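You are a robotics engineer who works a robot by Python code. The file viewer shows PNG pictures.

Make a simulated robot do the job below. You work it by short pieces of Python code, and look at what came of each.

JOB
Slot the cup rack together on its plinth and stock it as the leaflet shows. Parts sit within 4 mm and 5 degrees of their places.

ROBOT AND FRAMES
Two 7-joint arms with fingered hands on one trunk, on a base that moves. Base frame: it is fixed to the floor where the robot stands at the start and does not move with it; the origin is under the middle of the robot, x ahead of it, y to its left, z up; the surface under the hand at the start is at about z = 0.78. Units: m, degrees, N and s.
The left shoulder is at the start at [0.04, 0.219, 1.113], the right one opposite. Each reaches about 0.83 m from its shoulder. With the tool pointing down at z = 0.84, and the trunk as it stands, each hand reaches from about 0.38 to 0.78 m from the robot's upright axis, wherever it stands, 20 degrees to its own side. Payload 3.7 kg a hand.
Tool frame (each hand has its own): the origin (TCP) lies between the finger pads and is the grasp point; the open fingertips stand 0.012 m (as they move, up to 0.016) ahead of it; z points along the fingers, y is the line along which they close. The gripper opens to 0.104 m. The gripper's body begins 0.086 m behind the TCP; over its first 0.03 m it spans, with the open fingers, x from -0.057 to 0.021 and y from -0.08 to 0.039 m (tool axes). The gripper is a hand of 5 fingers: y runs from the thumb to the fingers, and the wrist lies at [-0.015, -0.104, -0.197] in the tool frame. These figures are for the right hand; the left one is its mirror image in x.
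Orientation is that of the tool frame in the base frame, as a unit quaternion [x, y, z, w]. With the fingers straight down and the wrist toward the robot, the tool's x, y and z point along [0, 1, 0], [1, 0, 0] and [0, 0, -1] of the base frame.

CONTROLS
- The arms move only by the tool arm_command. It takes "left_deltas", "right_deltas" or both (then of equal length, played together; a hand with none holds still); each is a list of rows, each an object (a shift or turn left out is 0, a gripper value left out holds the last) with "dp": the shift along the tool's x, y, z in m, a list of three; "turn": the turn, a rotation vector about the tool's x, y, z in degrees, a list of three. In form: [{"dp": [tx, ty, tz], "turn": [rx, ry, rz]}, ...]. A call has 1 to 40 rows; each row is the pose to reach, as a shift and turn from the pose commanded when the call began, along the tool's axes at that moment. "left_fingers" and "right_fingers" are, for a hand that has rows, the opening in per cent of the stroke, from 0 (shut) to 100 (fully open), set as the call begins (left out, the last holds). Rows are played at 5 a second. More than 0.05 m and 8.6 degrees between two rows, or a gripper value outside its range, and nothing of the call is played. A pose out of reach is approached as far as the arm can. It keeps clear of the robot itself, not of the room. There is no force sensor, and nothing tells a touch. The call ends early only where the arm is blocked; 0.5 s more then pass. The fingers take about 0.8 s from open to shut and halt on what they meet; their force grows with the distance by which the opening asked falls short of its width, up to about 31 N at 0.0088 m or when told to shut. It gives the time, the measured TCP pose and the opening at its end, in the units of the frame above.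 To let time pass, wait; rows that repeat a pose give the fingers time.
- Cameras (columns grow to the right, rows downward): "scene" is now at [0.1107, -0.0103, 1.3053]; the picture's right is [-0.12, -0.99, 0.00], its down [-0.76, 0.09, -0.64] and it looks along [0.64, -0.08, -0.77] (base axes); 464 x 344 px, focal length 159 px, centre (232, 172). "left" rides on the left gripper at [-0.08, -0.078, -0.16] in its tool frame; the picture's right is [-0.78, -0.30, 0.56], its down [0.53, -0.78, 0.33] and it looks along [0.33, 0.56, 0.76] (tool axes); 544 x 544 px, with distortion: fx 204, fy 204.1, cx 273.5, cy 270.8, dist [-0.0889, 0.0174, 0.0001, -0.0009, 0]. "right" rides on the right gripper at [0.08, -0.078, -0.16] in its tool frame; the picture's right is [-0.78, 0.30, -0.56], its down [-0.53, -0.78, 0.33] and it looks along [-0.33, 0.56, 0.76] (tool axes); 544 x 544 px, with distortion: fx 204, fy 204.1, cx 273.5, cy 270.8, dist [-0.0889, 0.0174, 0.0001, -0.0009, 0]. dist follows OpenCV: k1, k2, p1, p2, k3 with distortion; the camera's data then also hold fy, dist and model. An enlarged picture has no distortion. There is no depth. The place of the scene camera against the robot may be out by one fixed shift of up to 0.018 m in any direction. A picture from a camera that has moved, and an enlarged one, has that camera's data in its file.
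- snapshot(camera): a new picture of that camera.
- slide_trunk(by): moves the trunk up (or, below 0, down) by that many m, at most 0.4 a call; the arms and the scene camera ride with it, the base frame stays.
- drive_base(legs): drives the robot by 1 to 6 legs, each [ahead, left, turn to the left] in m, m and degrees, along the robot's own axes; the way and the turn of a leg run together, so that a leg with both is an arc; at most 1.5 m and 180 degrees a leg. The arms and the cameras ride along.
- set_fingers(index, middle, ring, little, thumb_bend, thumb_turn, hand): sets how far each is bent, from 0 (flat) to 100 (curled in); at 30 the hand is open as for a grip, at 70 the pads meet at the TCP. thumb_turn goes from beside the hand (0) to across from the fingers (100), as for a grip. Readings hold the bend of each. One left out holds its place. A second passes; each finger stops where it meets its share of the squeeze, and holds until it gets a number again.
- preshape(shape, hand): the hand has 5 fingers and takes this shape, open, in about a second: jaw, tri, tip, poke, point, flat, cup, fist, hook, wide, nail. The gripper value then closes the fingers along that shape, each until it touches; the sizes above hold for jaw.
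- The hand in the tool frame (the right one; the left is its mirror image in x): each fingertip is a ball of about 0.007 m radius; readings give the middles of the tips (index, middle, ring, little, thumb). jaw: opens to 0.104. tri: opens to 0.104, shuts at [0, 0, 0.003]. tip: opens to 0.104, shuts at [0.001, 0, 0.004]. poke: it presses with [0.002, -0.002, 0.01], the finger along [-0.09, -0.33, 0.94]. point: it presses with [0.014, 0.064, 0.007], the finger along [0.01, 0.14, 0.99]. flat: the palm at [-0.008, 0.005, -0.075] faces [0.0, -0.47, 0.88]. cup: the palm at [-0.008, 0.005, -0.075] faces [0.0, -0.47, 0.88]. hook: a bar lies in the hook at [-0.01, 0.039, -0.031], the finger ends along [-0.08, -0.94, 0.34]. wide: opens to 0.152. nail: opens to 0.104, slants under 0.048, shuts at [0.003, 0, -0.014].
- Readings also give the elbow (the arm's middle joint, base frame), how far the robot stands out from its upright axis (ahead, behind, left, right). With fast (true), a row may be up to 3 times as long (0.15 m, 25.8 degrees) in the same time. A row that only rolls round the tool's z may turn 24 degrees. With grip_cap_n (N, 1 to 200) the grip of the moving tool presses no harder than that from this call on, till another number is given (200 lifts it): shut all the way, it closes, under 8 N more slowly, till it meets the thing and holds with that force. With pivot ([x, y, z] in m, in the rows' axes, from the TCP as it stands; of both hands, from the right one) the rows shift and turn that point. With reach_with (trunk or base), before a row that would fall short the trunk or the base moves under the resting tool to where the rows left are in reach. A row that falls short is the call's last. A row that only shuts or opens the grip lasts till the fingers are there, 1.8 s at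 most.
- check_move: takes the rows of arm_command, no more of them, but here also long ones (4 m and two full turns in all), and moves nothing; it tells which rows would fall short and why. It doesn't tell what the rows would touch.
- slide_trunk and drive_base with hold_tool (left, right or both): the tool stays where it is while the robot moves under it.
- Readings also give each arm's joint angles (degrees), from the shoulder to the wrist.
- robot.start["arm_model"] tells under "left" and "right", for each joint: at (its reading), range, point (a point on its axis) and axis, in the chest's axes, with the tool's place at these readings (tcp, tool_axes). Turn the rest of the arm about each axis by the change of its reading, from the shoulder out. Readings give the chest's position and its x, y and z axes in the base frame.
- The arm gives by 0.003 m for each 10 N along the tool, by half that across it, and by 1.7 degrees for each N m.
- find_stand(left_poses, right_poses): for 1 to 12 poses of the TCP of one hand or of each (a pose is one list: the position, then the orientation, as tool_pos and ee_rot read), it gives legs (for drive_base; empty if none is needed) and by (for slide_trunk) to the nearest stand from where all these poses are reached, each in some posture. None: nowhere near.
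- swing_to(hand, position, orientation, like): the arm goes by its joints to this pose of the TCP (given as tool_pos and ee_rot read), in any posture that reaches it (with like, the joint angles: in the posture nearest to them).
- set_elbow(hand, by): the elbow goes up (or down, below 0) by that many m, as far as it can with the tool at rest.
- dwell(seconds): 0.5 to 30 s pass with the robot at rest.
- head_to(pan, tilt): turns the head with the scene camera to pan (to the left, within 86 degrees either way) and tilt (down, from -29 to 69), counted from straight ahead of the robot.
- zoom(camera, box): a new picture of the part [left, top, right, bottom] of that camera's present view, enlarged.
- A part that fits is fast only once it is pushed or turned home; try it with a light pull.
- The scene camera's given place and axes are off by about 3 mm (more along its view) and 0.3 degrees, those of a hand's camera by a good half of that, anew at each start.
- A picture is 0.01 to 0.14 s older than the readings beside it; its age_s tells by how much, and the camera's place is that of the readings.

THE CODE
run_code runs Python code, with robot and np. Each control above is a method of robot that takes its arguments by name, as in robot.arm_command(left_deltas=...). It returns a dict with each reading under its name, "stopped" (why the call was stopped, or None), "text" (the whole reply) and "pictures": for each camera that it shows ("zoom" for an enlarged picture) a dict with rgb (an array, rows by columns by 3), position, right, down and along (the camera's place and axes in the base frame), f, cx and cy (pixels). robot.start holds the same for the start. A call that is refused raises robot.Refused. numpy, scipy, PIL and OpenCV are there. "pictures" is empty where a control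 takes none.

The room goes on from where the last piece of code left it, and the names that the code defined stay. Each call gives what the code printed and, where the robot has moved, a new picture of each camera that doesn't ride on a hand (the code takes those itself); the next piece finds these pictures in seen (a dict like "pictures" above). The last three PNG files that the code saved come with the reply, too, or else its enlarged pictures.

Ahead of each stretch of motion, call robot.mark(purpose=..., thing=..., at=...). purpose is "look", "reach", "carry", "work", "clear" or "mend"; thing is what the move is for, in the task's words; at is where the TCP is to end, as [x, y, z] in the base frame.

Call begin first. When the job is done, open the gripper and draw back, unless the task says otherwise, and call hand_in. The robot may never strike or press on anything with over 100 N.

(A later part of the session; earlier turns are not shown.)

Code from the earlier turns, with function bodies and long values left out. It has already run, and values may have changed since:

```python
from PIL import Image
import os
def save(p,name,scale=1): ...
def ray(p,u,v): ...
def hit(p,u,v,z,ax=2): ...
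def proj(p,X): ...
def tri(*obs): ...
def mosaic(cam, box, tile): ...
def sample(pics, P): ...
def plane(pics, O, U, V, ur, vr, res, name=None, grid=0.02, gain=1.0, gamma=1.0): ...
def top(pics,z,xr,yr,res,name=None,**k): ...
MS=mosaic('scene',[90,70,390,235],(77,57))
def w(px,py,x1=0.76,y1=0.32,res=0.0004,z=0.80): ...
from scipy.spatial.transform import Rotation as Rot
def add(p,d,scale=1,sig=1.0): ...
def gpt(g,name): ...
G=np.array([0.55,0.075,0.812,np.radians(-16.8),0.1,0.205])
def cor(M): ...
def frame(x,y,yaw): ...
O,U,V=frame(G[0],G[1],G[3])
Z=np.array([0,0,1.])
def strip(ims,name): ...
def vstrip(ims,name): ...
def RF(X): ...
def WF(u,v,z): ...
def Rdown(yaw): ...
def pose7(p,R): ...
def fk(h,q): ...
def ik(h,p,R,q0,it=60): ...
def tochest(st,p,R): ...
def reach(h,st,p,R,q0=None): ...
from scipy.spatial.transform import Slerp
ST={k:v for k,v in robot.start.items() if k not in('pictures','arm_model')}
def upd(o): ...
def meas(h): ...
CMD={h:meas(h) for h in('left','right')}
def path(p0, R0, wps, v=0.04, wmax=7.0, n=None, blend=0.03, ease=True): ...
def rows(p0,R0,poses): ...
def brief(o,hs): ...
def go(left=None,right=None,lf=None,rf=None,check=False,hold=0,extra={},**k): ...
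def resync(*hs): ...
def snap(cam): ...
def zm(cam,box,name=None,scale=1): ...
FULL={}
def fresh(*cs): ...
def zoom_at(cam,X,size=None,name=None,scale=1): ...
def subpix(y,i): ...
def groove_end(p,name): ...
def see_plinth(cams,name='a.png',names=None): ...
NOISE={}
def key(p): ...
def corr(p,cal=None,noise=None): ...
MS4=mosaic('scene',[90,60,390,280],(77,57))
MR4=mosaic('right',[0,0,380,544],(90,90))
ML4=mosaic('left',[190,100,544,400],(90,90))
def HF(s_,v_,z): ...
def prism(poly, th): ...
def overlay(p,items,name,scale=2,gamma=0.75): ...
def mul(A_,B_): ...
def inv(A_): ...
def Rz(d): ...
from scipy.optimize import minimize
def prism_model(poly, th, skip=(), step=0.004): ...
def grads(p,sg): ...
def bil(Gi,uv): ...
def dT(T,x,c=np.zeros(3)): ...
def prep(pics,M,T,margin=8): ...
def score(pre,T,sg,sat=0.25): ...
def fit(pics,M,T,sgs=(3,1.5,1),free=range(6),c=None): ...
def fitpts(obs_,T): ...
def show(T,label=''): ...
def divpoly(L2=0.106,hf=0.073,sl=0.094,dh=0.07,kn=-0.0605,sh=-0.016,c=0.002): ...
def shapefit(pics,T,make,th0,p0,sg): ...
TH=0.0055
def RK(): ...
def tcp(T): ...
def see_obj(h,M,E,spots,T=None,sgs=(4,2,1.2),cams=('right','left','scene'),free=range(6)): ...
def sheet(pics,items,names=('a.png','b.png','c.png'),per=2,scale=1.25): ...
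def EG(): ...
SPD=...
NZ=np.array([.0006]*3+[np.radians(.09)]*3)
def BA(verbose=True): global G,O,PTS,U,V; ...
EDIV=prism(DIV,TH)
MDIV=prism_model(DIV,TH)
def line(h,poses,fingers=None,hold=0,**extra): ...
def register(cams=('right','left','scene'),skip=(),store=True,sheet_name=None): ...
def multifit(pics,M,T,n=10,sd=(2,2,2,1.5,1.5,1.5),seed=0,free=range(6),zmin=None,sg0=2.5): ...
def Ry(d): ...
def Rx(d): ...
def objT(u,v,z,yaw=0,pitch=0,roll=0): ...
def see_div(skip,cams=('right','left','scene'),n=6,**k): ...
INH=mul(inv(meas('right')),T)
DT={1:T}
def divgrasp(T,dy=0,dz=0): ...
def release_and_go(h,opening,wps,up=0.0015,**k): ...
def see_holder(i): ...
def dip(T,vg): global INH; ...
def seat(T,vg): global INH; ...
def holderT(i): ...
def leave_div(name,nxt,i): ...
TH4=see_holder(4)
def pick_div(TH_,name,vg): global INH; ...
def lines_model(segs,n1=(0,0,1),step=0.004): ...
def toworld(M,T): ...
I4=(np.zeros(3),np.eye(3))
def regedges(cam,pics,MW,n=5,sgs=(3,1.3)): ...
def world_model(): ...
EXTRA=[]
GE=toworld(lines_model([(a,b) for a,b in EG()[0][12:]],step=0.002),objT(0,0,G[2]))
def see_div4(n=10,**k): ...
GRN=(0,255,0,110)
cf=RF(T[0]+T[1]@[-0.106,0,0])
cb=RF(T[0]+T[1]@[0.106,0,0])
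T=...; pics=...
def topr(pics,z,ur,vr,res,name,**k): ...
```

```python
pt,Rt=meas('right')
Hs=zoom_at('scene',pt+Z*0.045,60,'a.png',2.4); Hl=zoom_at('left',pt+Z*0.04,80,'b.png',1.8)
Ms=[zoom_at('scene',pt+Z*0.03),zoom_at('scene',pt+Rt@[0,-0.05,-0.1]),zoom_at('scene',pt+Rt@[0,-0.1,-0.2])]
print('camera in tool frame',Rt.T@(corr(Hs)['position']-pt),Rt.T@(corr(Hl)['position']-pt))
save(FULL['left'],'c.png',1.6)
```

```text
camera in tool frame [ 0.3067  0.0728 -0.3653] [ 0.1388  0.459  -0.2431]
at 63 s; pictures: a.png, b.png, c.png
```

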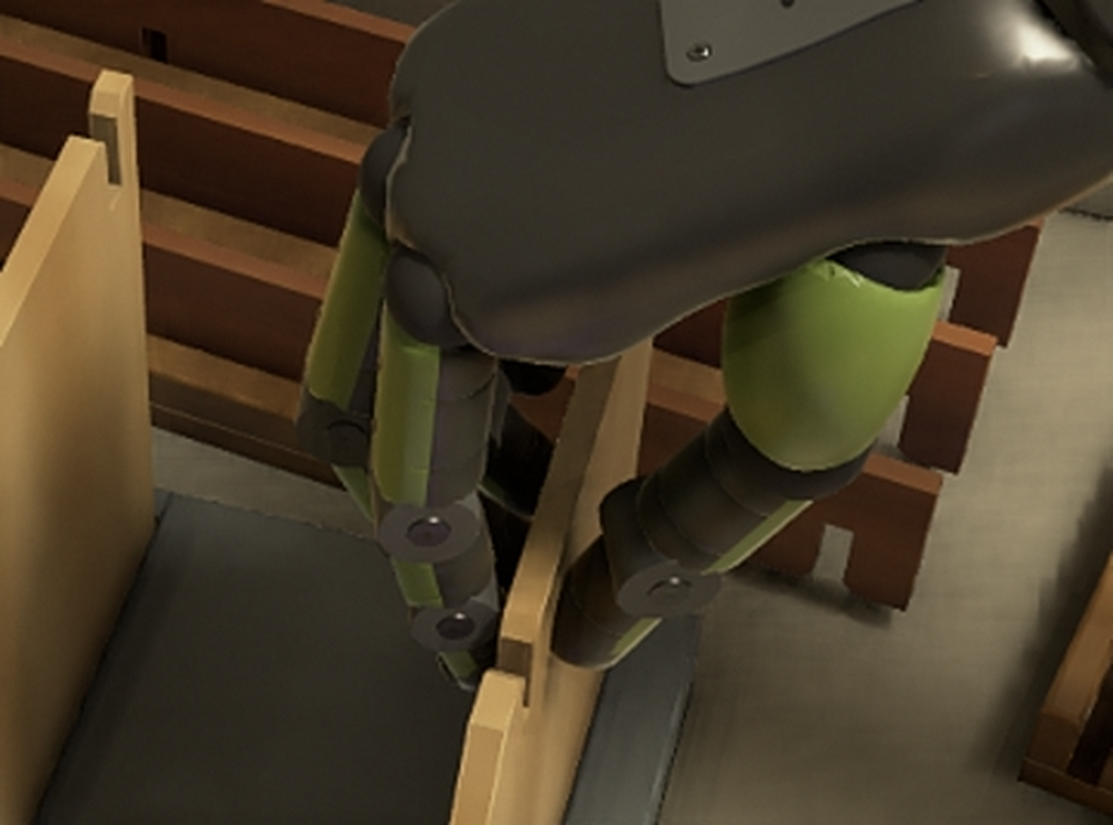

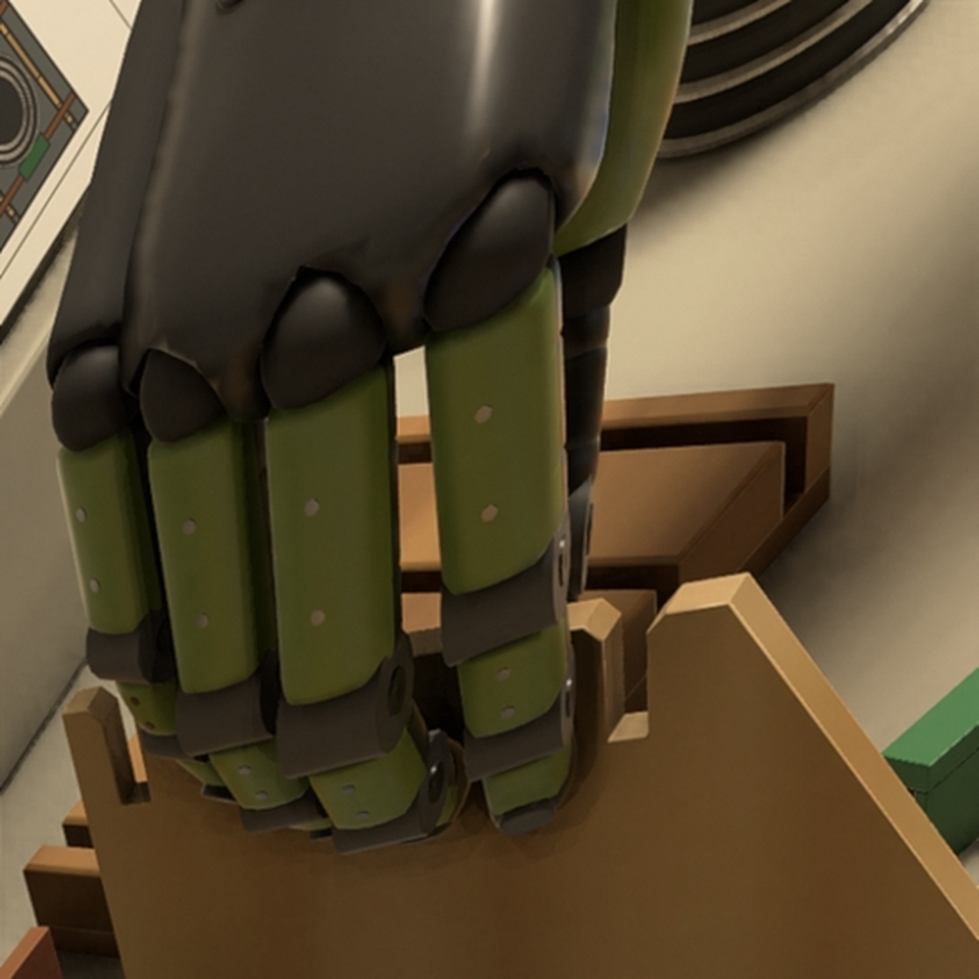

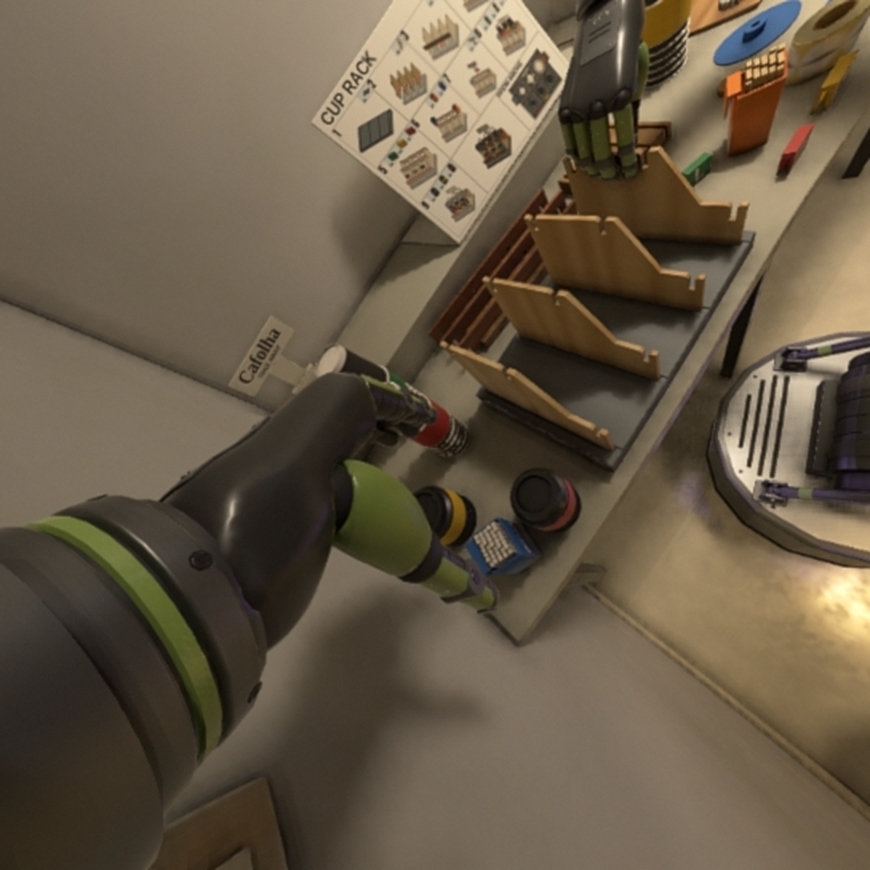

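```python
for n,a,b in (('index PIP',(428,531),(563,565)),('index DIP',(455,626),(569,695)),('middle PIP',(345,436),(397,685)),('thumb IP',(671,589),(588,525)),('middle PIP back',(297,425),(385,740)),('index knuckle',(410,255),(535,180)),('middle knuckle',(405,120),(320,272))):
    X,e=tri((corr(Hs),a[0]/2.4,a[1]/2.4),(corr(Hl),b[0]/1.8,b[1]/1.8)); print(n,np.round(Rt.T@(X-pt)*1000,1),e)
# underside of the palm, taken at x=+0.005
for a in ((560,362),(730,295),(880,242),(960,243),(1050,212),(1110,178)):
    o_,d_=ray(corr(Hs),a[0]/2.4,a[1]/2.4); o_=Rt.T@(o_-pt); d_=Rt.T@d_
    print([np.round((o_+d_*(x-o_[0])/d_[0])*1000,0) for x in (0.015,0.0)])
print(ST['right_fingertips'])
```

```text
index PIP [ 17.2  22.8 -33.5] [0.0004, 0.0004]
index DIP [15.1 14.9 -9.9] [0.0, 0.0]
middle PIP [ -3.4  35.3 -31.1] [0.0002, 0.0002]
thumb IP [ 10.1 -17.8 -18.2] [0.0, 0.0]
middle PIP back [ -4.7  42.9 -28.6] [0.0015, 0.0015]
index knuckle [ 18.3  33.9 -88.2] [0.0022, 0.0022]
middle knuckle [ -8.6  34.8 -89.7] [0.0014, 0.0014]
[array([ 15.,  10., -71.]), array([  0.,   6., -55.])]
[array([ 15., -11., -87.]), array([  0., -15., -73.])]
[array([  15.,  -29., -100.]), array([  0., -34., -86.])]
[array([  15.,  -39., -101.]), array([  0., -45., -87.])]
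[array([  15.,  -49., -108.]), array([  0., -56., -95.])]
[array([  15.,  -55., -115.]), array([   0.,  -62., -102.])]
[[0.0059, 0.0085, 0.0057], [-0.011, 0.0054, 0.0035], [-0.0271, 0.0026, -0.0003], [-0.0414, 0.0036, -0.0121], [0.0011, -0.0069, 0.0016]]
at 63 s; pictures: none, as the robot has not moved
```

```python
def railpoly(L2=0.1665,h=0.04,sd=0.02,w2=0.0032,c=0.002):
    P=[(-L2,0)]
    for x in(-.15,-.05,.05,.15): P+=[(x-w2-c,0),(x-w2,c),(x-w2,sd),(x+w2,sd),(x+w2,c),(x+w2+c,0)]
    return np.array(P+[(L2,0),(L2,h),(-L2,h)])
def railT(u,v,z,yaw=0,pitch=0,roll=0): return objT(u,v,z,yaw-90,pitch,roll)
RP=railpoly(); ERAIL=prism(RP,TH); MRAIL=prism_model(RP,TH)
T_=railT(0.162,-0.045,0.791,-7.07)
def near(pics,P,m=0): 
    out=[]
    for p in pics:
        uv=proj(corr(p),P); H,W=p['rgb'].shape[:2]
        if ((uv[:,0]>m)&(uv[:,0]<W-m)&(uv[:,1]>m)&(uv[:,1]<H-m)).mean()>0.12: out.append(p)
    return out
P_=T_[0]+MRAIL[:,:3]@T_[1].T; pr=near(MS4,P_)+near(MR4,P_)+near(ML4,P_); print(len(pr))
RT1,sc=fit(pr,MRAIL,T_); show(RT1,'R1')
plane(cor(MS4),RT1[0]-RT1[1][:,1]*TH/2,RT1[1][:,0],Z,(-0.18,0.18),(0.05,-0.015),0.0003,'t1.png',grid=0.01,gain=1.6,gamma=0.7)
plane(cor(ML4),RT1[0]-RT1[1][:,1]*TH/2,RT1[1][:,0],Z,(-0.18,0.18),(0.05,-0.015),0.0003,'t2.png',grid=0.01,gain=1.6,gamma=0.7)
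plane(cor(MS),RT1[0]-RT1[1][:,1]*TH/2,RT1[1][:,0],Z,(-0.18,0.18),(0.05,-0.015),0.0003,'t3.png',grid=0.01,gain=1.6,gamma=0.7)
vstrip([Image.open('t%d.png'%i).copy() for i in(1,2,3)],'a.png')
for i in(1,2,3): os.remove('t%d.png'%i)
def railgrasp(T,dy=0,dz=0,yaw=3,roll=-10): return mul(T,(np.array([-0.008,dy,0.031+dz]),Rz(yaw)@Rx(roll)@Rdown(90)))
p,R=CMD['right']
def chk(h,poses): 
    o=robot.check_move(**{h+'_deltas':rows(*CMD[h],poses)}); print(o['text'].split('fingertips')[0])
ps=[(p+Z*0.05,R),railgrasp(RT1,0,0.15),railgrasp(RT1),railgrasp(RT1,0,0.17,12,5),railgrasp(railT(-0.094,0,0.95),0,0,12,5),railgrasp(railT(-0.094,0,0.8225),0,0,14,6)]
chk('right',ps)
st=(0.1245,-0.0335,0,1.112); q=ST['right_joint angles']
for a in ps: q,e,el,d=reach('right',st,*a,q0=q); print(np.round(q),'%.3f'%e,np.round(RF(el),2),'%.2f'%d)
```

```text
15
R1 rack pos mm [163.8 -44.1 788.6] yaw,pitch,roll [-97.04   0.     0.46]
every row is in reach
right 
[ 88.  43. -81. 108. 111. -58. -27.] 0.000 [ 0.01 -0.55  1.11] 0.39
[103.   2. -98.  65.  78. -86.  84.] 0.000 [ 0.02 -0.33  1.18] 0.54
[  90.    1. -107.   64.   69.  -74.   91.] 0.000 [ 0.02 -0.32  1.11] 0.54
[ 108.    6. -103.   81.   67.  -80.   90.] 0.000 [ 0.02 -0.35  1.21] 0.49
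[113. -13. -94. 105.  74. -98. 121.] 0.000 [-0.03 -0.26  1.23] 0.40
[ 102.  -18. -111.  105.   60.  -90.  131.] 0.000 [-0.03 -0.23  1.17] 0.40
at 63 s; pictures: scene, a.png
```

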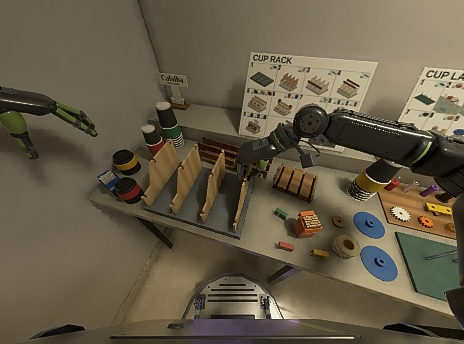

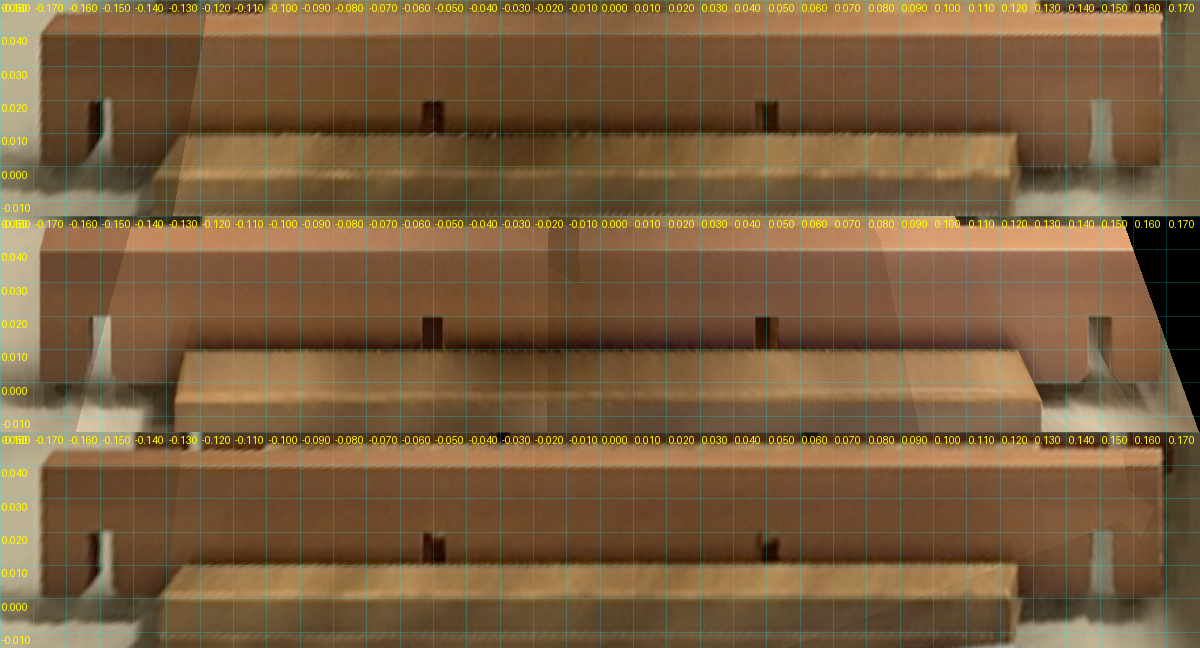

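```python
RP=railpoly(0.168); ERAIL=prism(RP,TH); MRAIL=prism_model(RP,TH)
RT1,sc=fit(pr,MRAIL,RT1,sgs=(1.2,)); RT1=railT(*RF(RT1[0]),-7.04); show(RT1)
def railgrasp(T,dy=0,dz=0,yaw=3,roll=-12,dx=-0.008): return mul(T,(np.array([dx,dy,0.030+dz]),Rz(yaw)@Rx(roll)@Rdown(90)))
p,R=CMD['right']
robot.mark(purpose='clear',thing='fourth divider',at=(p+Z*0.04).tolist())
line('right',[(p+Z*0.003,R),(p+Z*0.003,R),(p+Z*0.015,R),(p+Z*0.04,R)],fingers=22)
robot.mark(purpose='reach',thing='front rail',at=railgrasp(RT1)[0].tolist())
g1=railgrasp(RT1,0.003,0.15); Rm=Slerp([0,1],Rot.from_matrix([R,g1[1]]))
go(right=[(p+Z*0.06+U*0.02,Rm(0.15).as_matrix()),g1,railgrasp(RT1,-0.001,0.045)],rf=14,v=0.04,wmax=8)
def see_rail_holder(T,cams=('right',)):
    fresh('right','left','scene'); pics=[]
    for cam in cams: pics+=[p for p in(zoom_at(cam,T[0]+T[1]@np.array(x),sz) for x,sz in(((-0.14,0,0.03),110),((-0.05,0,0.03),130),((0.13,0,0.03),130))) if p]
    T2,sc=multifit(pics,MRAIL,T,n=6,zmin=0.80,sd=(2,2,1,.3,.3,1),free=(0,1,2,5)); d=mul(inv(T),T2); print('shift mm',d[0]*1000,Rot.from_matrix(d[1]).as_euler('ZYX',degrees=True))
    sheet(pics,[(ERAIL,T2,(0,255,0,110))],names=('a.png',),per=3,scale=0.85); print('tcp in rail frame',mul(inv(T2),meas('right'))[0]); return T2
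T_=see_rail_holder(RT1); save(FULL['right'],'b.png',1.6); zoom_at('left',meas('right')[0]+Z*0.06,130,'c.png',1.7);
```

```text
rack pos mm [163.8 -44.1 788.6] yaw,pitch,roll [-97.04   0.     0.  ]
t 64.4 stopped None
  right rack [ 0.0235 -0.1518  0.9521] meas-cmd mm [-0.8 -2.4  0.5] deg [-0.17 -0.06  0.24] w 0.0239 elbow [ 0.01 -0.55  1.11] q [ 88.  44. -83. 109. 110. -57. -27.]
t 69.2 stopped None
  right rack [ 0.164  -0.0378  0.8654] meas-cmd mm [ 0.3 -1.8  1.8] deg [-0.15 -0.17  0.22] w 0.0138 elbow [ 0.03 -0.33  1.13] q [  95.    2. -105.   66.   75.  -77.   88.]
scores [0.291 0.291 0.291 0.276 0.128 0.107]
shift mm [-0.5468 -0.1181 -0.1935] [-0.047  0.     0.   ]
tcp in rail frame [-0.0057 -0.0004  0.077 ]
at 69 s; pictures: scene, a.png, b.png, c.png
```

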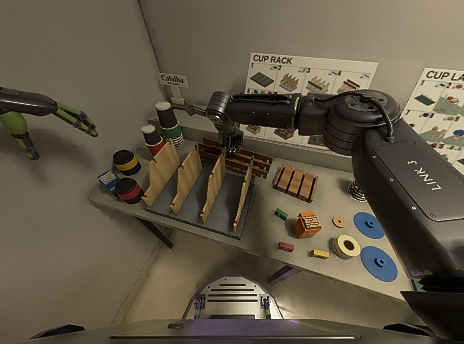

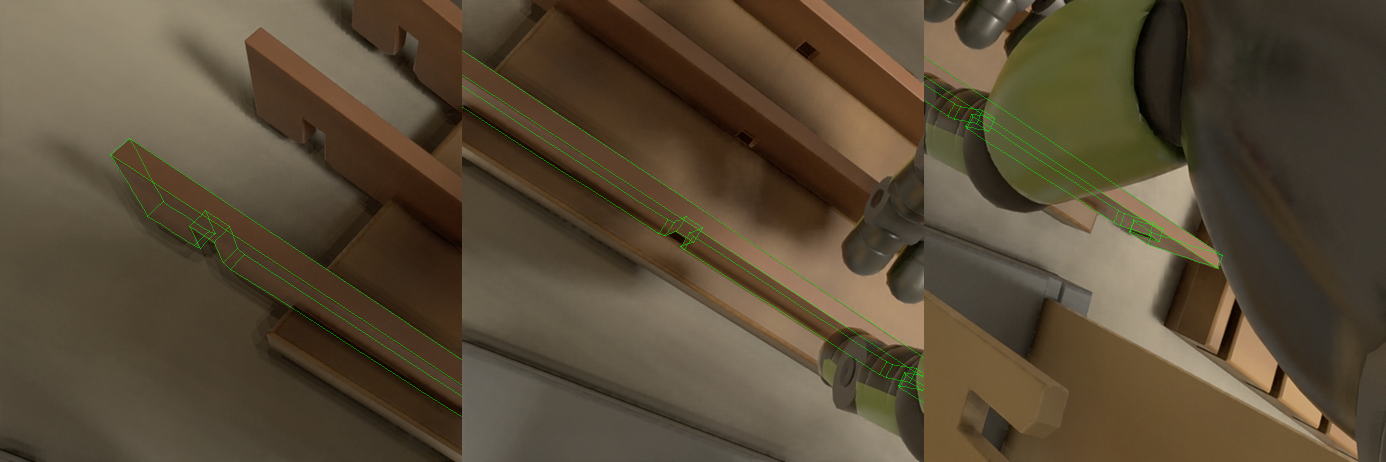

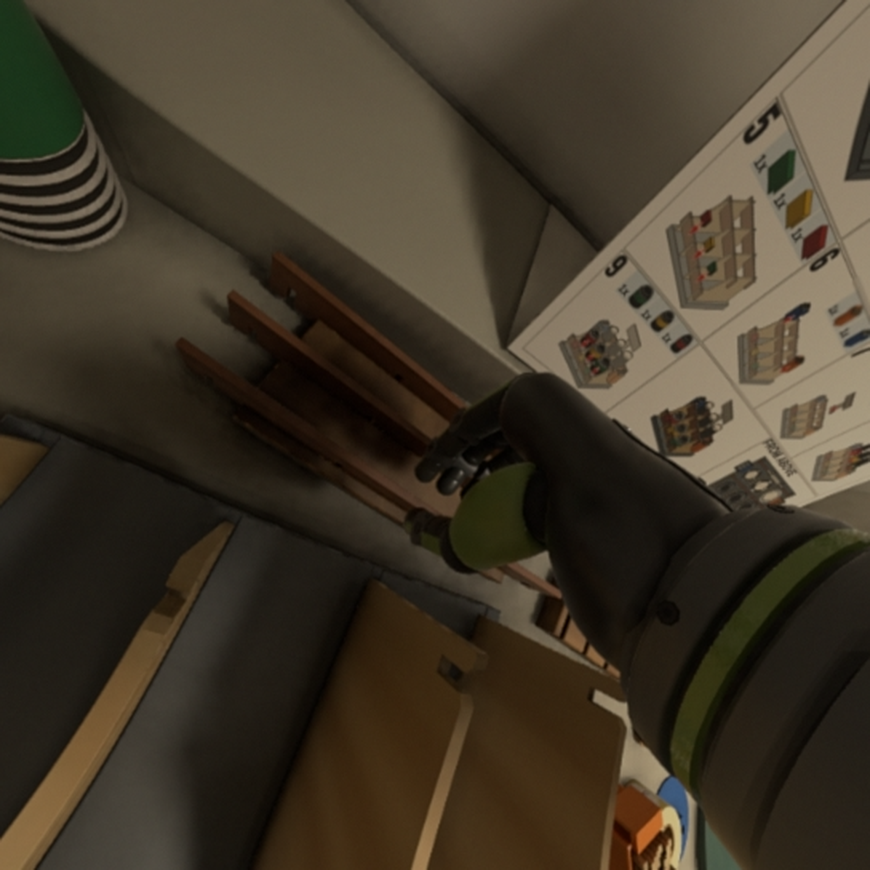

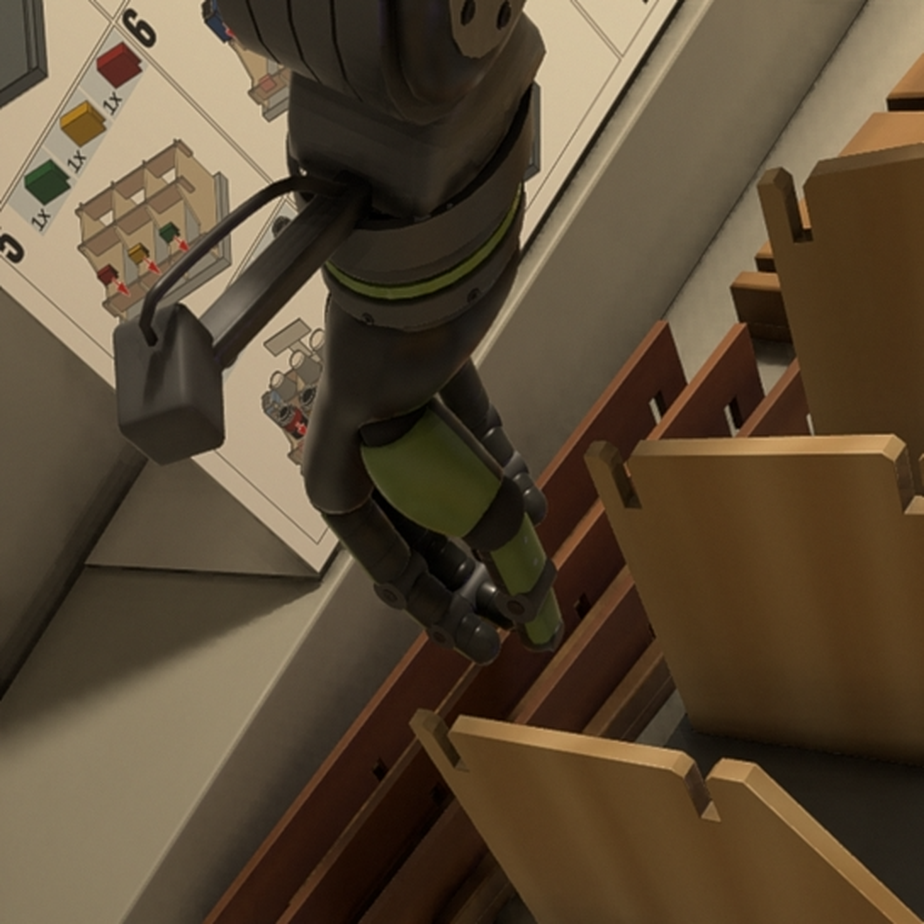

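```python
RT1=T_
up=lambda T,d:(T[0]+Z*d,T[1])
it=[(EDIV,up(DT[3],0.047),(0,255,0,200)),(EDIV,up(DT[2],0.047),(0,255,255,200))]
overlay(zoom_at('left',meas('right')[0]+Z*0.08,130),it,'a.png',1.7); overlay(FULL['right'],it,'b.png',1.7);
```

```text
at 69 s; pictures: a.png, b.png
```

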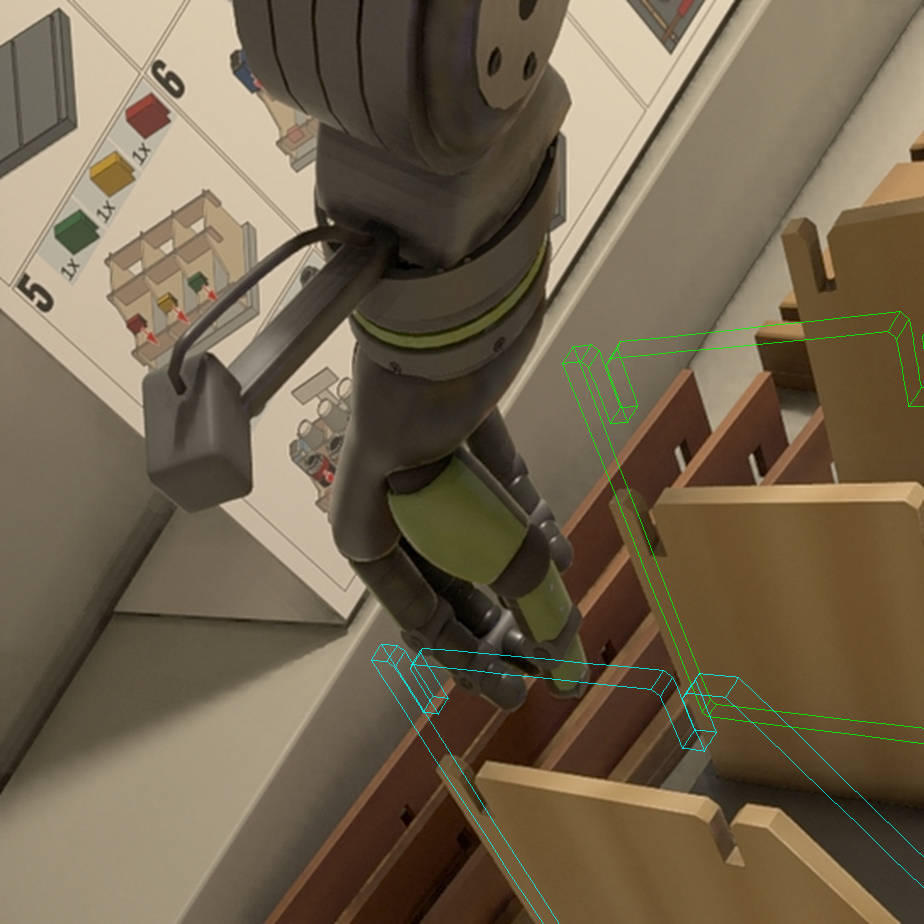

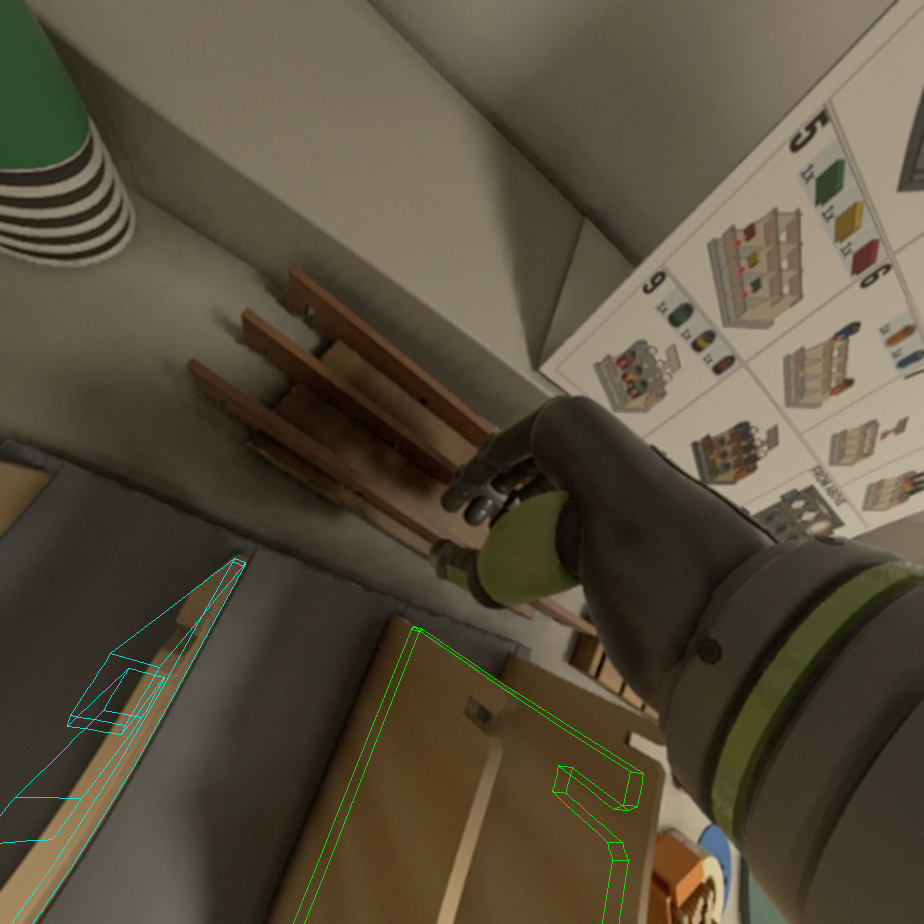

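```python
resync('right')
go(right=[railgrasp(RT1,-0.001,0)],v=0.016)
c=railgrasp(RT1,0,0); line('right',[c],fingers=0,hold=2); print(ST['right_fingertips'])
INH=mul(inv(c),RT1)
robot.mark(purpose='carry',thing='front rail',at=WF(-0.094,0.008,0.853).tolist())
line('right',[railgrasp(RT1,0,0.008,4,-11),railgrasp(RT1,0,0.02,6,-8),railgrasp(RT1,0,0.04,9,-4),railgrasp(RT1,0.002,0.07,12,0),railgrasp(RT1,0.002,0.1,13,3),railgrasp(RT1,0,0.13,13,4),railgrasp(RT1,-0.002,0.15,13,4),railgrasp(RT1,-0.003,0.16,13,4)])
print(ST['right_fingertips'])
INH=mul(inv(railgrasp(RT1,0,0,12,0)),RT1)
SPR={'right':[((-0.135,0,0.02),130),((-0.055,0,0.02),150),((0.11,0,0.02),130)],'left':[((-0.11,0,0.02),110),((0.1,0,0.02),100)],'scene':[((-0.1,0,0.02),77),((0.1,0,0.02),77)]}
def see_rail(n=10,reg=True,cams=('right','left','scene'),h='right',**k):
    fresh(*cams); T=mul(meas(h),INH); show(T,'expected'); pics=[]; MW=world_model()
    for cam in cams:
        ps=[p for p in (zoom_at(cam,T[0]+T[1]@np.array(x),size) for x,size in SPR[cam]) if p]
        if reg:
            ex=[p for p in (zoom_at(cam,X,sz if cam!='scene' else 77) for X,sz in REGSPOTS) if p]
            regedges(cam,ps+ex,MW,n=3)
        pics+=ps
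    T,sc=multifit(pics,MRAIL,T,n=n,**k); show(T,'fit')
    print('ends',[np.round(RF(T[0]+T[1]@[e*0.15,0,0])*1000,1) for e in(-1,1)])
    return T,pics
REGSPOTS=[(WF(-0.07,0.1,0.86),140),(WF(-0.07,-0.1,0.86),140),(WF(0.03,0.1,0.92),140),(WF(0.03,-0.1,0.92),140)]
T,pics=see_rail(n=24,reg=False,sd=(3,4,4,5,4,4),sg0=5)
sheet(pics,[(ERAIL,T,GRN)],per=3,scale=0.85)
```

```text
t 70.6 stopped None
  right rack [ 0.1632 -0.034   0.8196] meas-cmd mm [-0.5  1.5  1.2] deg [-0.18 -0.33  0.27] w 0.0134 elbow [ 0.03 -0.32  1.11] q [  90.    1. -106.   64.   71.  -73.   90.]
t 72.3 stopped None
  right rack [ 0.1646 -0.0355  0.8182] meas-cmd mm [-0.1  0.1 -0.2] deg [ 0.15 -0.39  0.39] w 0.0 elbow [ 0.02 -0.32  1.11] q [  90.    1. -106.   64.   71.  -73.   90.]
[[0.0063, 0.0064, 0.0042], [-0.0119, 0.0062, 0.0035], [-0.028, 0.0046, 0.001], [-0.0419, 0.0027, -0.0123], [-0.0004, -0.0077, 0.0014]]
t 74.3 stopped None
  right rack [ 0.1607 -0.0346  0.9787] meas-cmd mm [-1.   0.7  0.3] deg [ 0.25  0.23 -0.3 ] w 0.0 elbow [ 0.02 -0.35  1.2 ] q [ 108.    7. -104.   82.   68.  -79.   90.]
[[0.0059, 0.0099, 0.0054], [-0.0091, 0.0052, 0.004], [-0.0267, 0.0016, 0.0003], [-0.0419, 0.0027, -0.0123], [0.0024, -0.0064, 0.0023]]
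expected rack pos mm [161.8 -42.2 948.6] yaw,pitch,roll [-96.37   0.97   3.6 ]
scores [0.411 0.411 0.411 0.4   0.4   0.4   0.4   0.4   0.4   0.4   0.399 0.399
 0.399 0.399 0.399 0.399 0.399 0.399 0.399 0.399 0.399 0.399 0.399 0.397]
fit rack pos mm [158.7 -42.5 951.3] yaw,pitch,roll [-99.11   0.3    1.08]
ends [array([182.4, 105.6, 952.1]), array([ 134.9, -190.6,  950.5])]
at 74 s; pictures: scene, a.png, b.png, c.png
```

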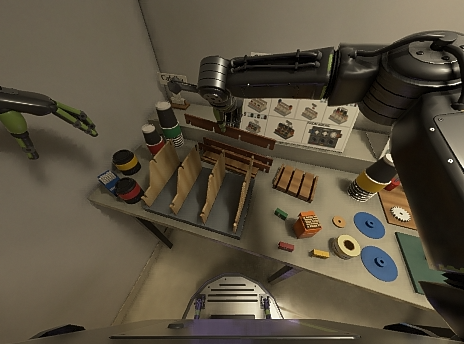

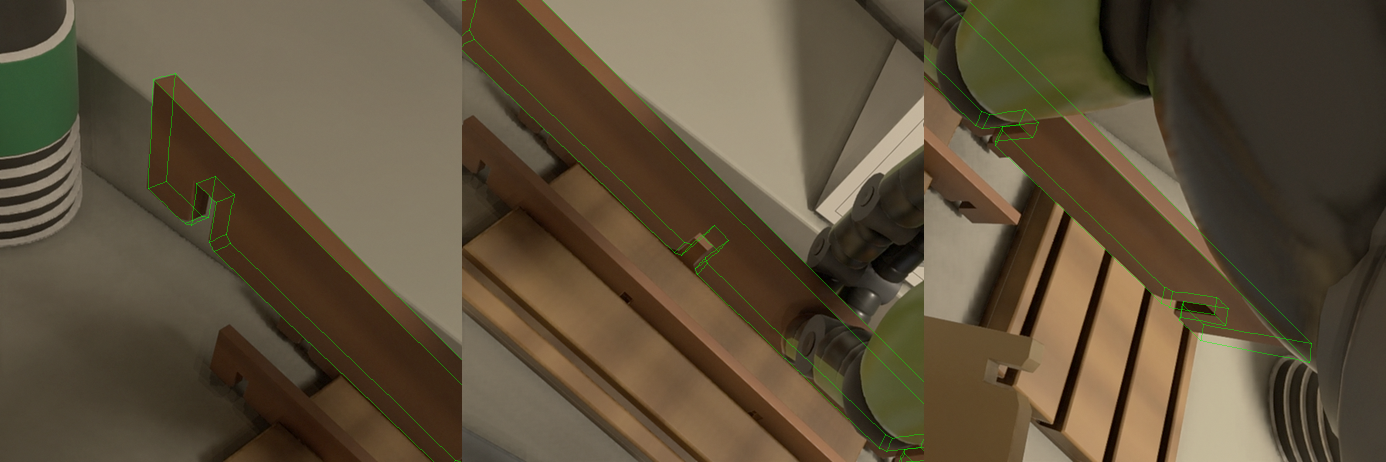

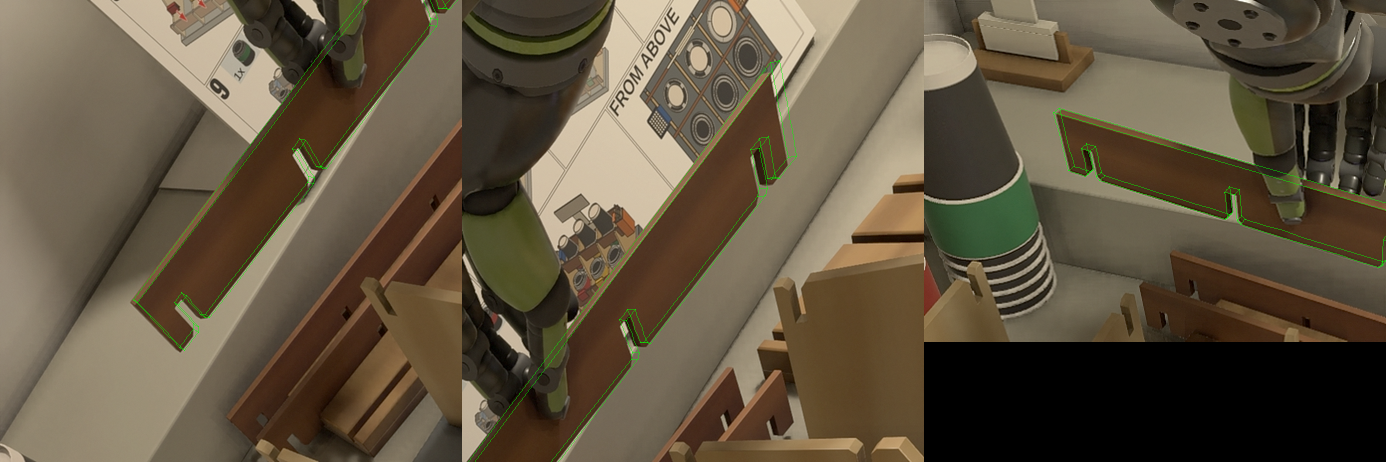

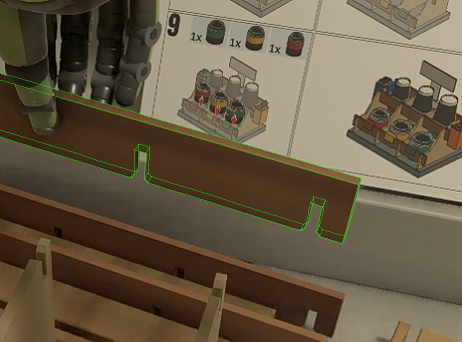

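```python
INH=mul(inv(meas('right')),T); resync('right')
ZF=0.7895+0.073; ZB=0.7895+0.143
wr=[tcp(railT(0.10,-0.03,0.96,-5)),tcp(railT(-0.07,0,0.955)),tcp(railT(-0.094,0,0.92)),tcp(railT(-0.094,0,ZF+0.007))]
go(right=wr,check=True)
go(right=wr,v=0.03,blend=0.025)
T,pics=see_rail(n=10,sd=(2,2,2,2,1,1),sg0=3.5)
def seated(): return [(EDIV,DT[i],(0,255,255,100)) for i in DT]
sheet(pics,[(ERAIL,T,GRN)]+seated(),per=3,scale=0.85)
```

```text
10 rows; every row is in reach
right fingertips at the last pose, as now bent (base frame): [[0.475, 0.113, 0.89], [0.472, 0.098, 0.891], [0.467, 0.08, 0.895], [0.467, 0.065, 0.907], [0.46, 0.11, 0.893]]
t 77.5 stopped None
  right rack [-0.0934  0.0058  0.8942] meas-cmd mm [-0.7 -2.6 -2.6] deg [-0.4  -0.22  0.3 ] w 0.0 elbow [-0.01 -0.25  1.13] q [  94.  -12.  -97.  107.   57. -102.  119.]
expected rack pos mm [-94.5  -2.7 866.9] yaw,pitch,roll [-89.7   -0.32   0.32]
right registered [ 1.5  0.2 -1.2  0.2  0.9 -0.2] score 0.22
left registered [-1.5 -1.4 -1.1 -0.2  0.2  0.7] score 0.36
scene registered [ 0.9  0.9 -1.1  0.5  0.3 -0.9] score 0.24
scores [0.291 0.291 0.291 0.291 0.29  0.29  0.29  0.284 0.243 0.105]
fit rack pos mm [-92.8  -2.2 865.8] yaw,pitch,roll [-89.18  -0.17  -0.73]
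ends [array([-94.9, 147.8, 865.3]), array([ -90.6, -152.2,  866.2])]
at 78 s; pictures: scene, a.png, b.png, c.png
```

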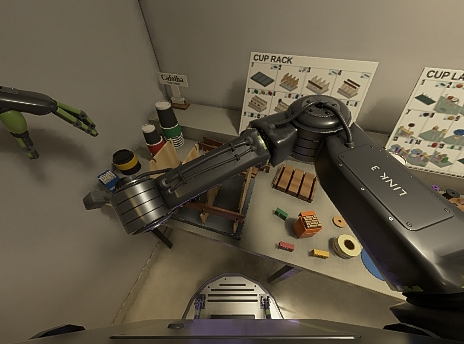

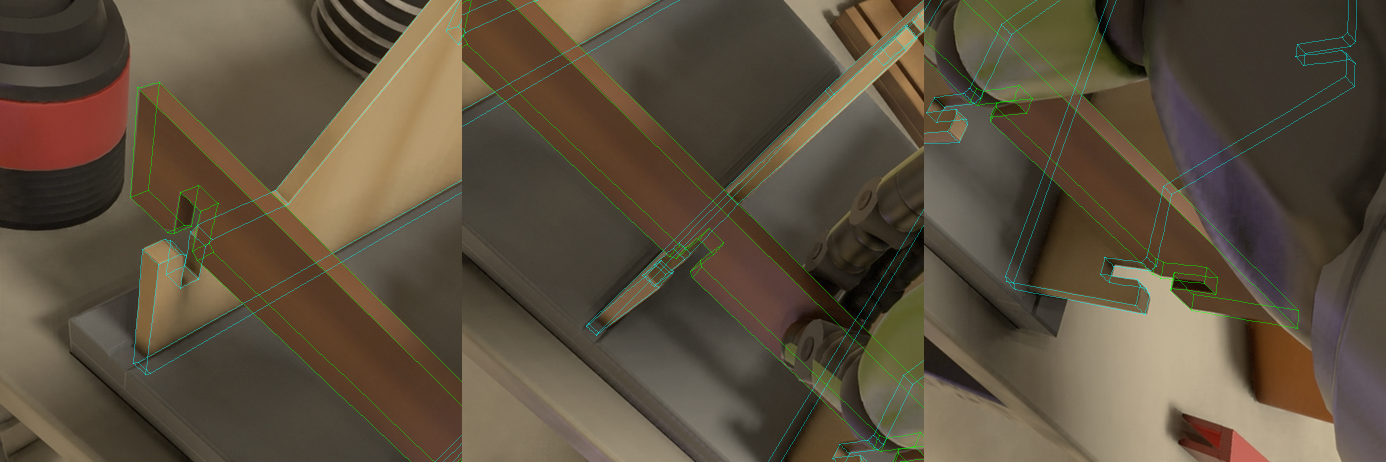

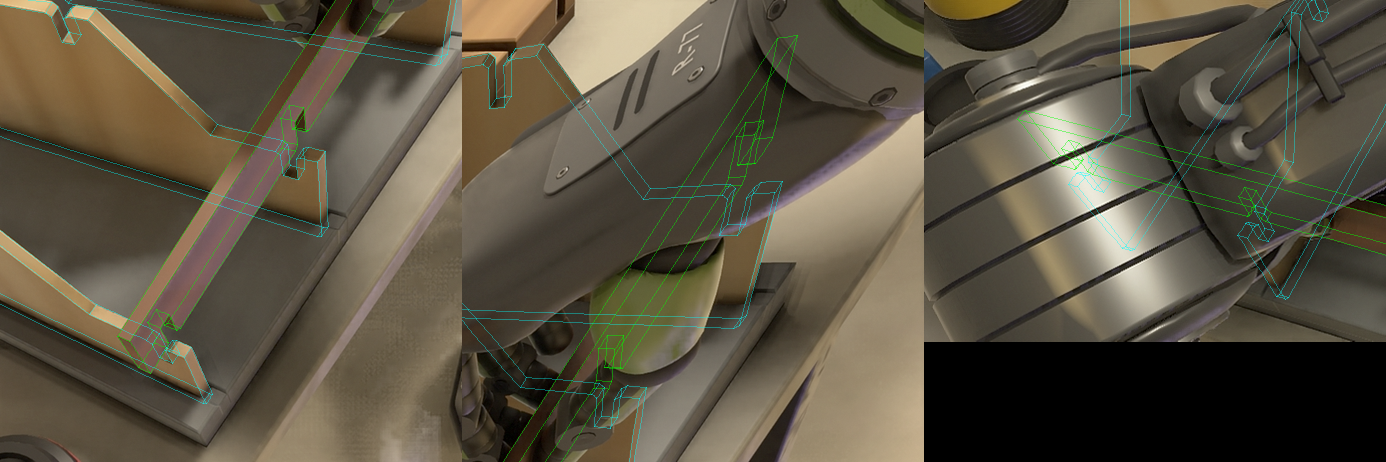

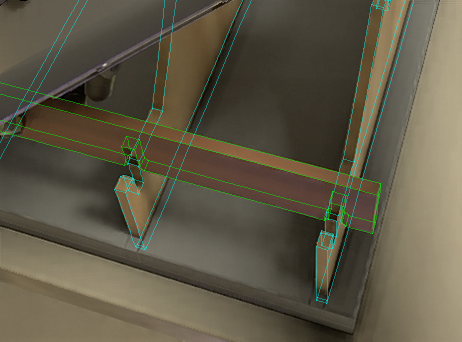

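```python
ex=[p for cam in('right','left','scene') for p in (zoom_at(cam,X,sz if cam!='scene' else 77) for X,sz in REGSPOTS+[(WF(-0.08,-0.15,0.84),90),(WF(0.05,-0.15,0.9),90)]) if p]
for i in DT:
    T_,sc=multifit(pics+ex,MDIV,DT[i],n=4,zmin=G[2]+0.003,sd=(.5,.7,.3,.7,.1,.1),free=(0,1,3)); show(T_,'div %d'%i); print('   front slot',np.round(RF(T_[0]+T_[1]@[-0.094,0,0.073])*1000,1),'mid',np.round(RF(T_[0]+T_[1]@[0,0,0.143])*1000,1))
    if i==4: T4n=T_
sheet([pics[2],pics[6]],[(ERAIL,T,GRN),(EDIV,T4n,(0,255,255,100))],names=('a.png',))
```

```text
scores [0.343 0.343 0.343 0.343]
div 1 rack pos mm [  0.9 150.2 789.6] yaw,pitch,roll [ 0.04 -0.05 -0.07]
   front slot [-93.2 150.2 862.5] mid [  0.8 150.4 932.6]
scores [0.339 0.339 0.339 0.339]
div 2 rack pos mm [  0.6  50.3 789.4] yaw,pitch,roll [-0.07  0.04 -0.12]
   front slot [-93.4  50.5 862.4] mid [  0.7  50.6 932.4]
scores [0.242 0.242 0.242 0.242]
div 3 rack pos mm [  0.  -50.2 789.5] yaw,pitch,roll [-0.28 -0.13 -0.51]
   front slot [-94.2 -49.1 862.3] mid [ -0.3 -48.9 932.5]
scores [0.252 0.252 0.252 0.251]
div 4 rack pos mm [   0.9 -150.5  789.1] yaw,pitch,roll [-0.2   0.01 -0.48]
   front slot [ -93.  -149.5  862.1] mid [   1.  -149.3  932.1]
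at 78 s; pictures: a.png
```

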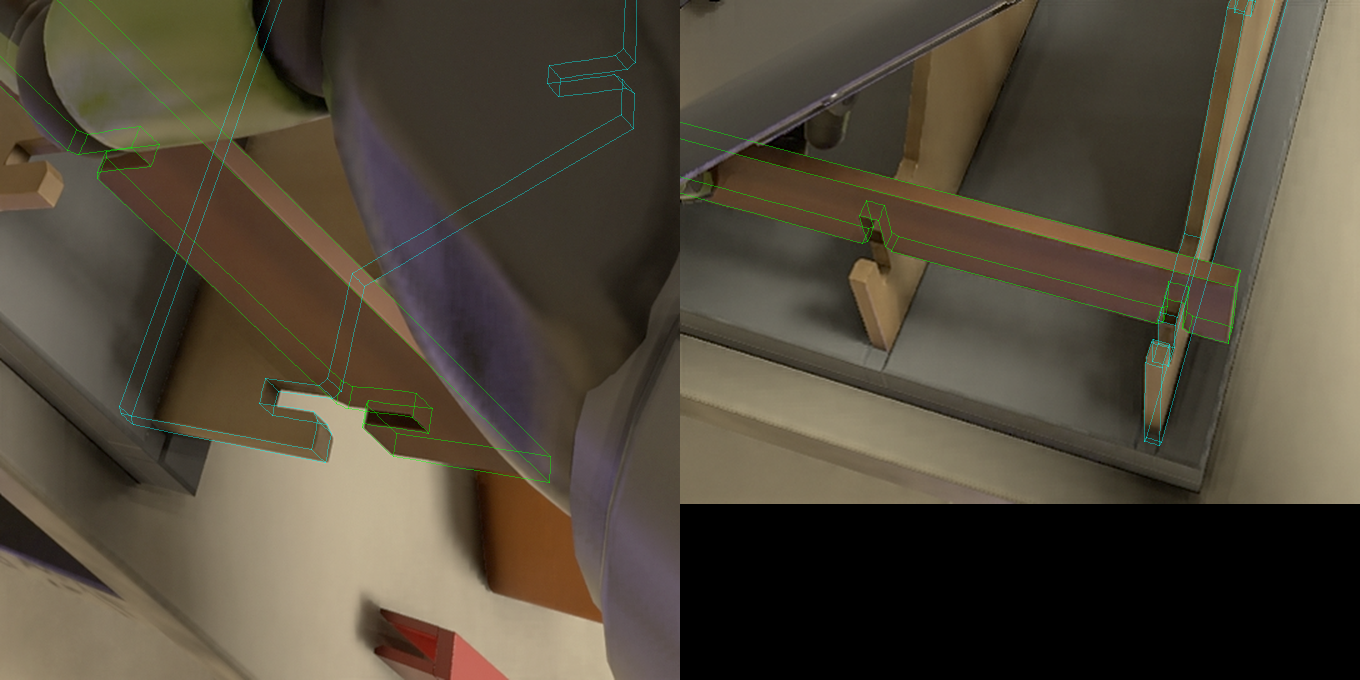

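```python
DT[4]=T4n
def rail_in(T,u,v,ztop,dzs=(0.003,-0.002,-0.009,-0.015,-0.019,-0.023,-0.029,-0.035,-0.040,-0.0425),h='right'):
    global INH
    INH=mul(inv(meas(h)),T); resync(h)
    line(h,[tcp(railT(u,v,ztop+dz)) for dz in dzs])
rail_in(T,-0.0934,0.0005,ZF,dzs=(0.003,-0.002,-0.009,-0.015))
T,pics=see_rail(n=5,sd=(1,1,1,1,.5,.5),sg0=2.5)
sheet(pics,[(ERAIL,T,GRN)],per=3,scale=0.85,names=('a.png',))
```

```text
t 78.8 stopped None
  right rack [-0.0941  0.0097  0.8773] meas-cmd mm [0.2 1.4 1.3] deg [ 0.37 -0.07  0.1 ] w 0.0 elbow [-0.01 -0.25  1.1 ] q [  88.  -12.  -97.  106.   51. -105.  119.]
expected rack pos mm [-93.2   2.  848.8] yaw,pitch,roll [-89.9    0.37  -0.04]
right registered [ 1.1 -0.8  0.6 -0.3  0.7  0.1] score 0.23
left registered [-1.2 -1.5 -0.9 -0.3  0.6  0.5] score 0.32
scene registered [ 0.8  0.7 -1.8  1.1  0.1 -1.8] score 0.26
scores [0.289 0.289 0.288 0.288 0.287]
fit rack pos mm [-93.3   0.9 848.3] yaw,pitch,roll [-89.94  -0.02  -0.28]
ends [array([-93.4, 150.9, 848.2]), array([ -93.1, -149.1,  848.3])]
at 79 s; pictures: scene, a.png
```

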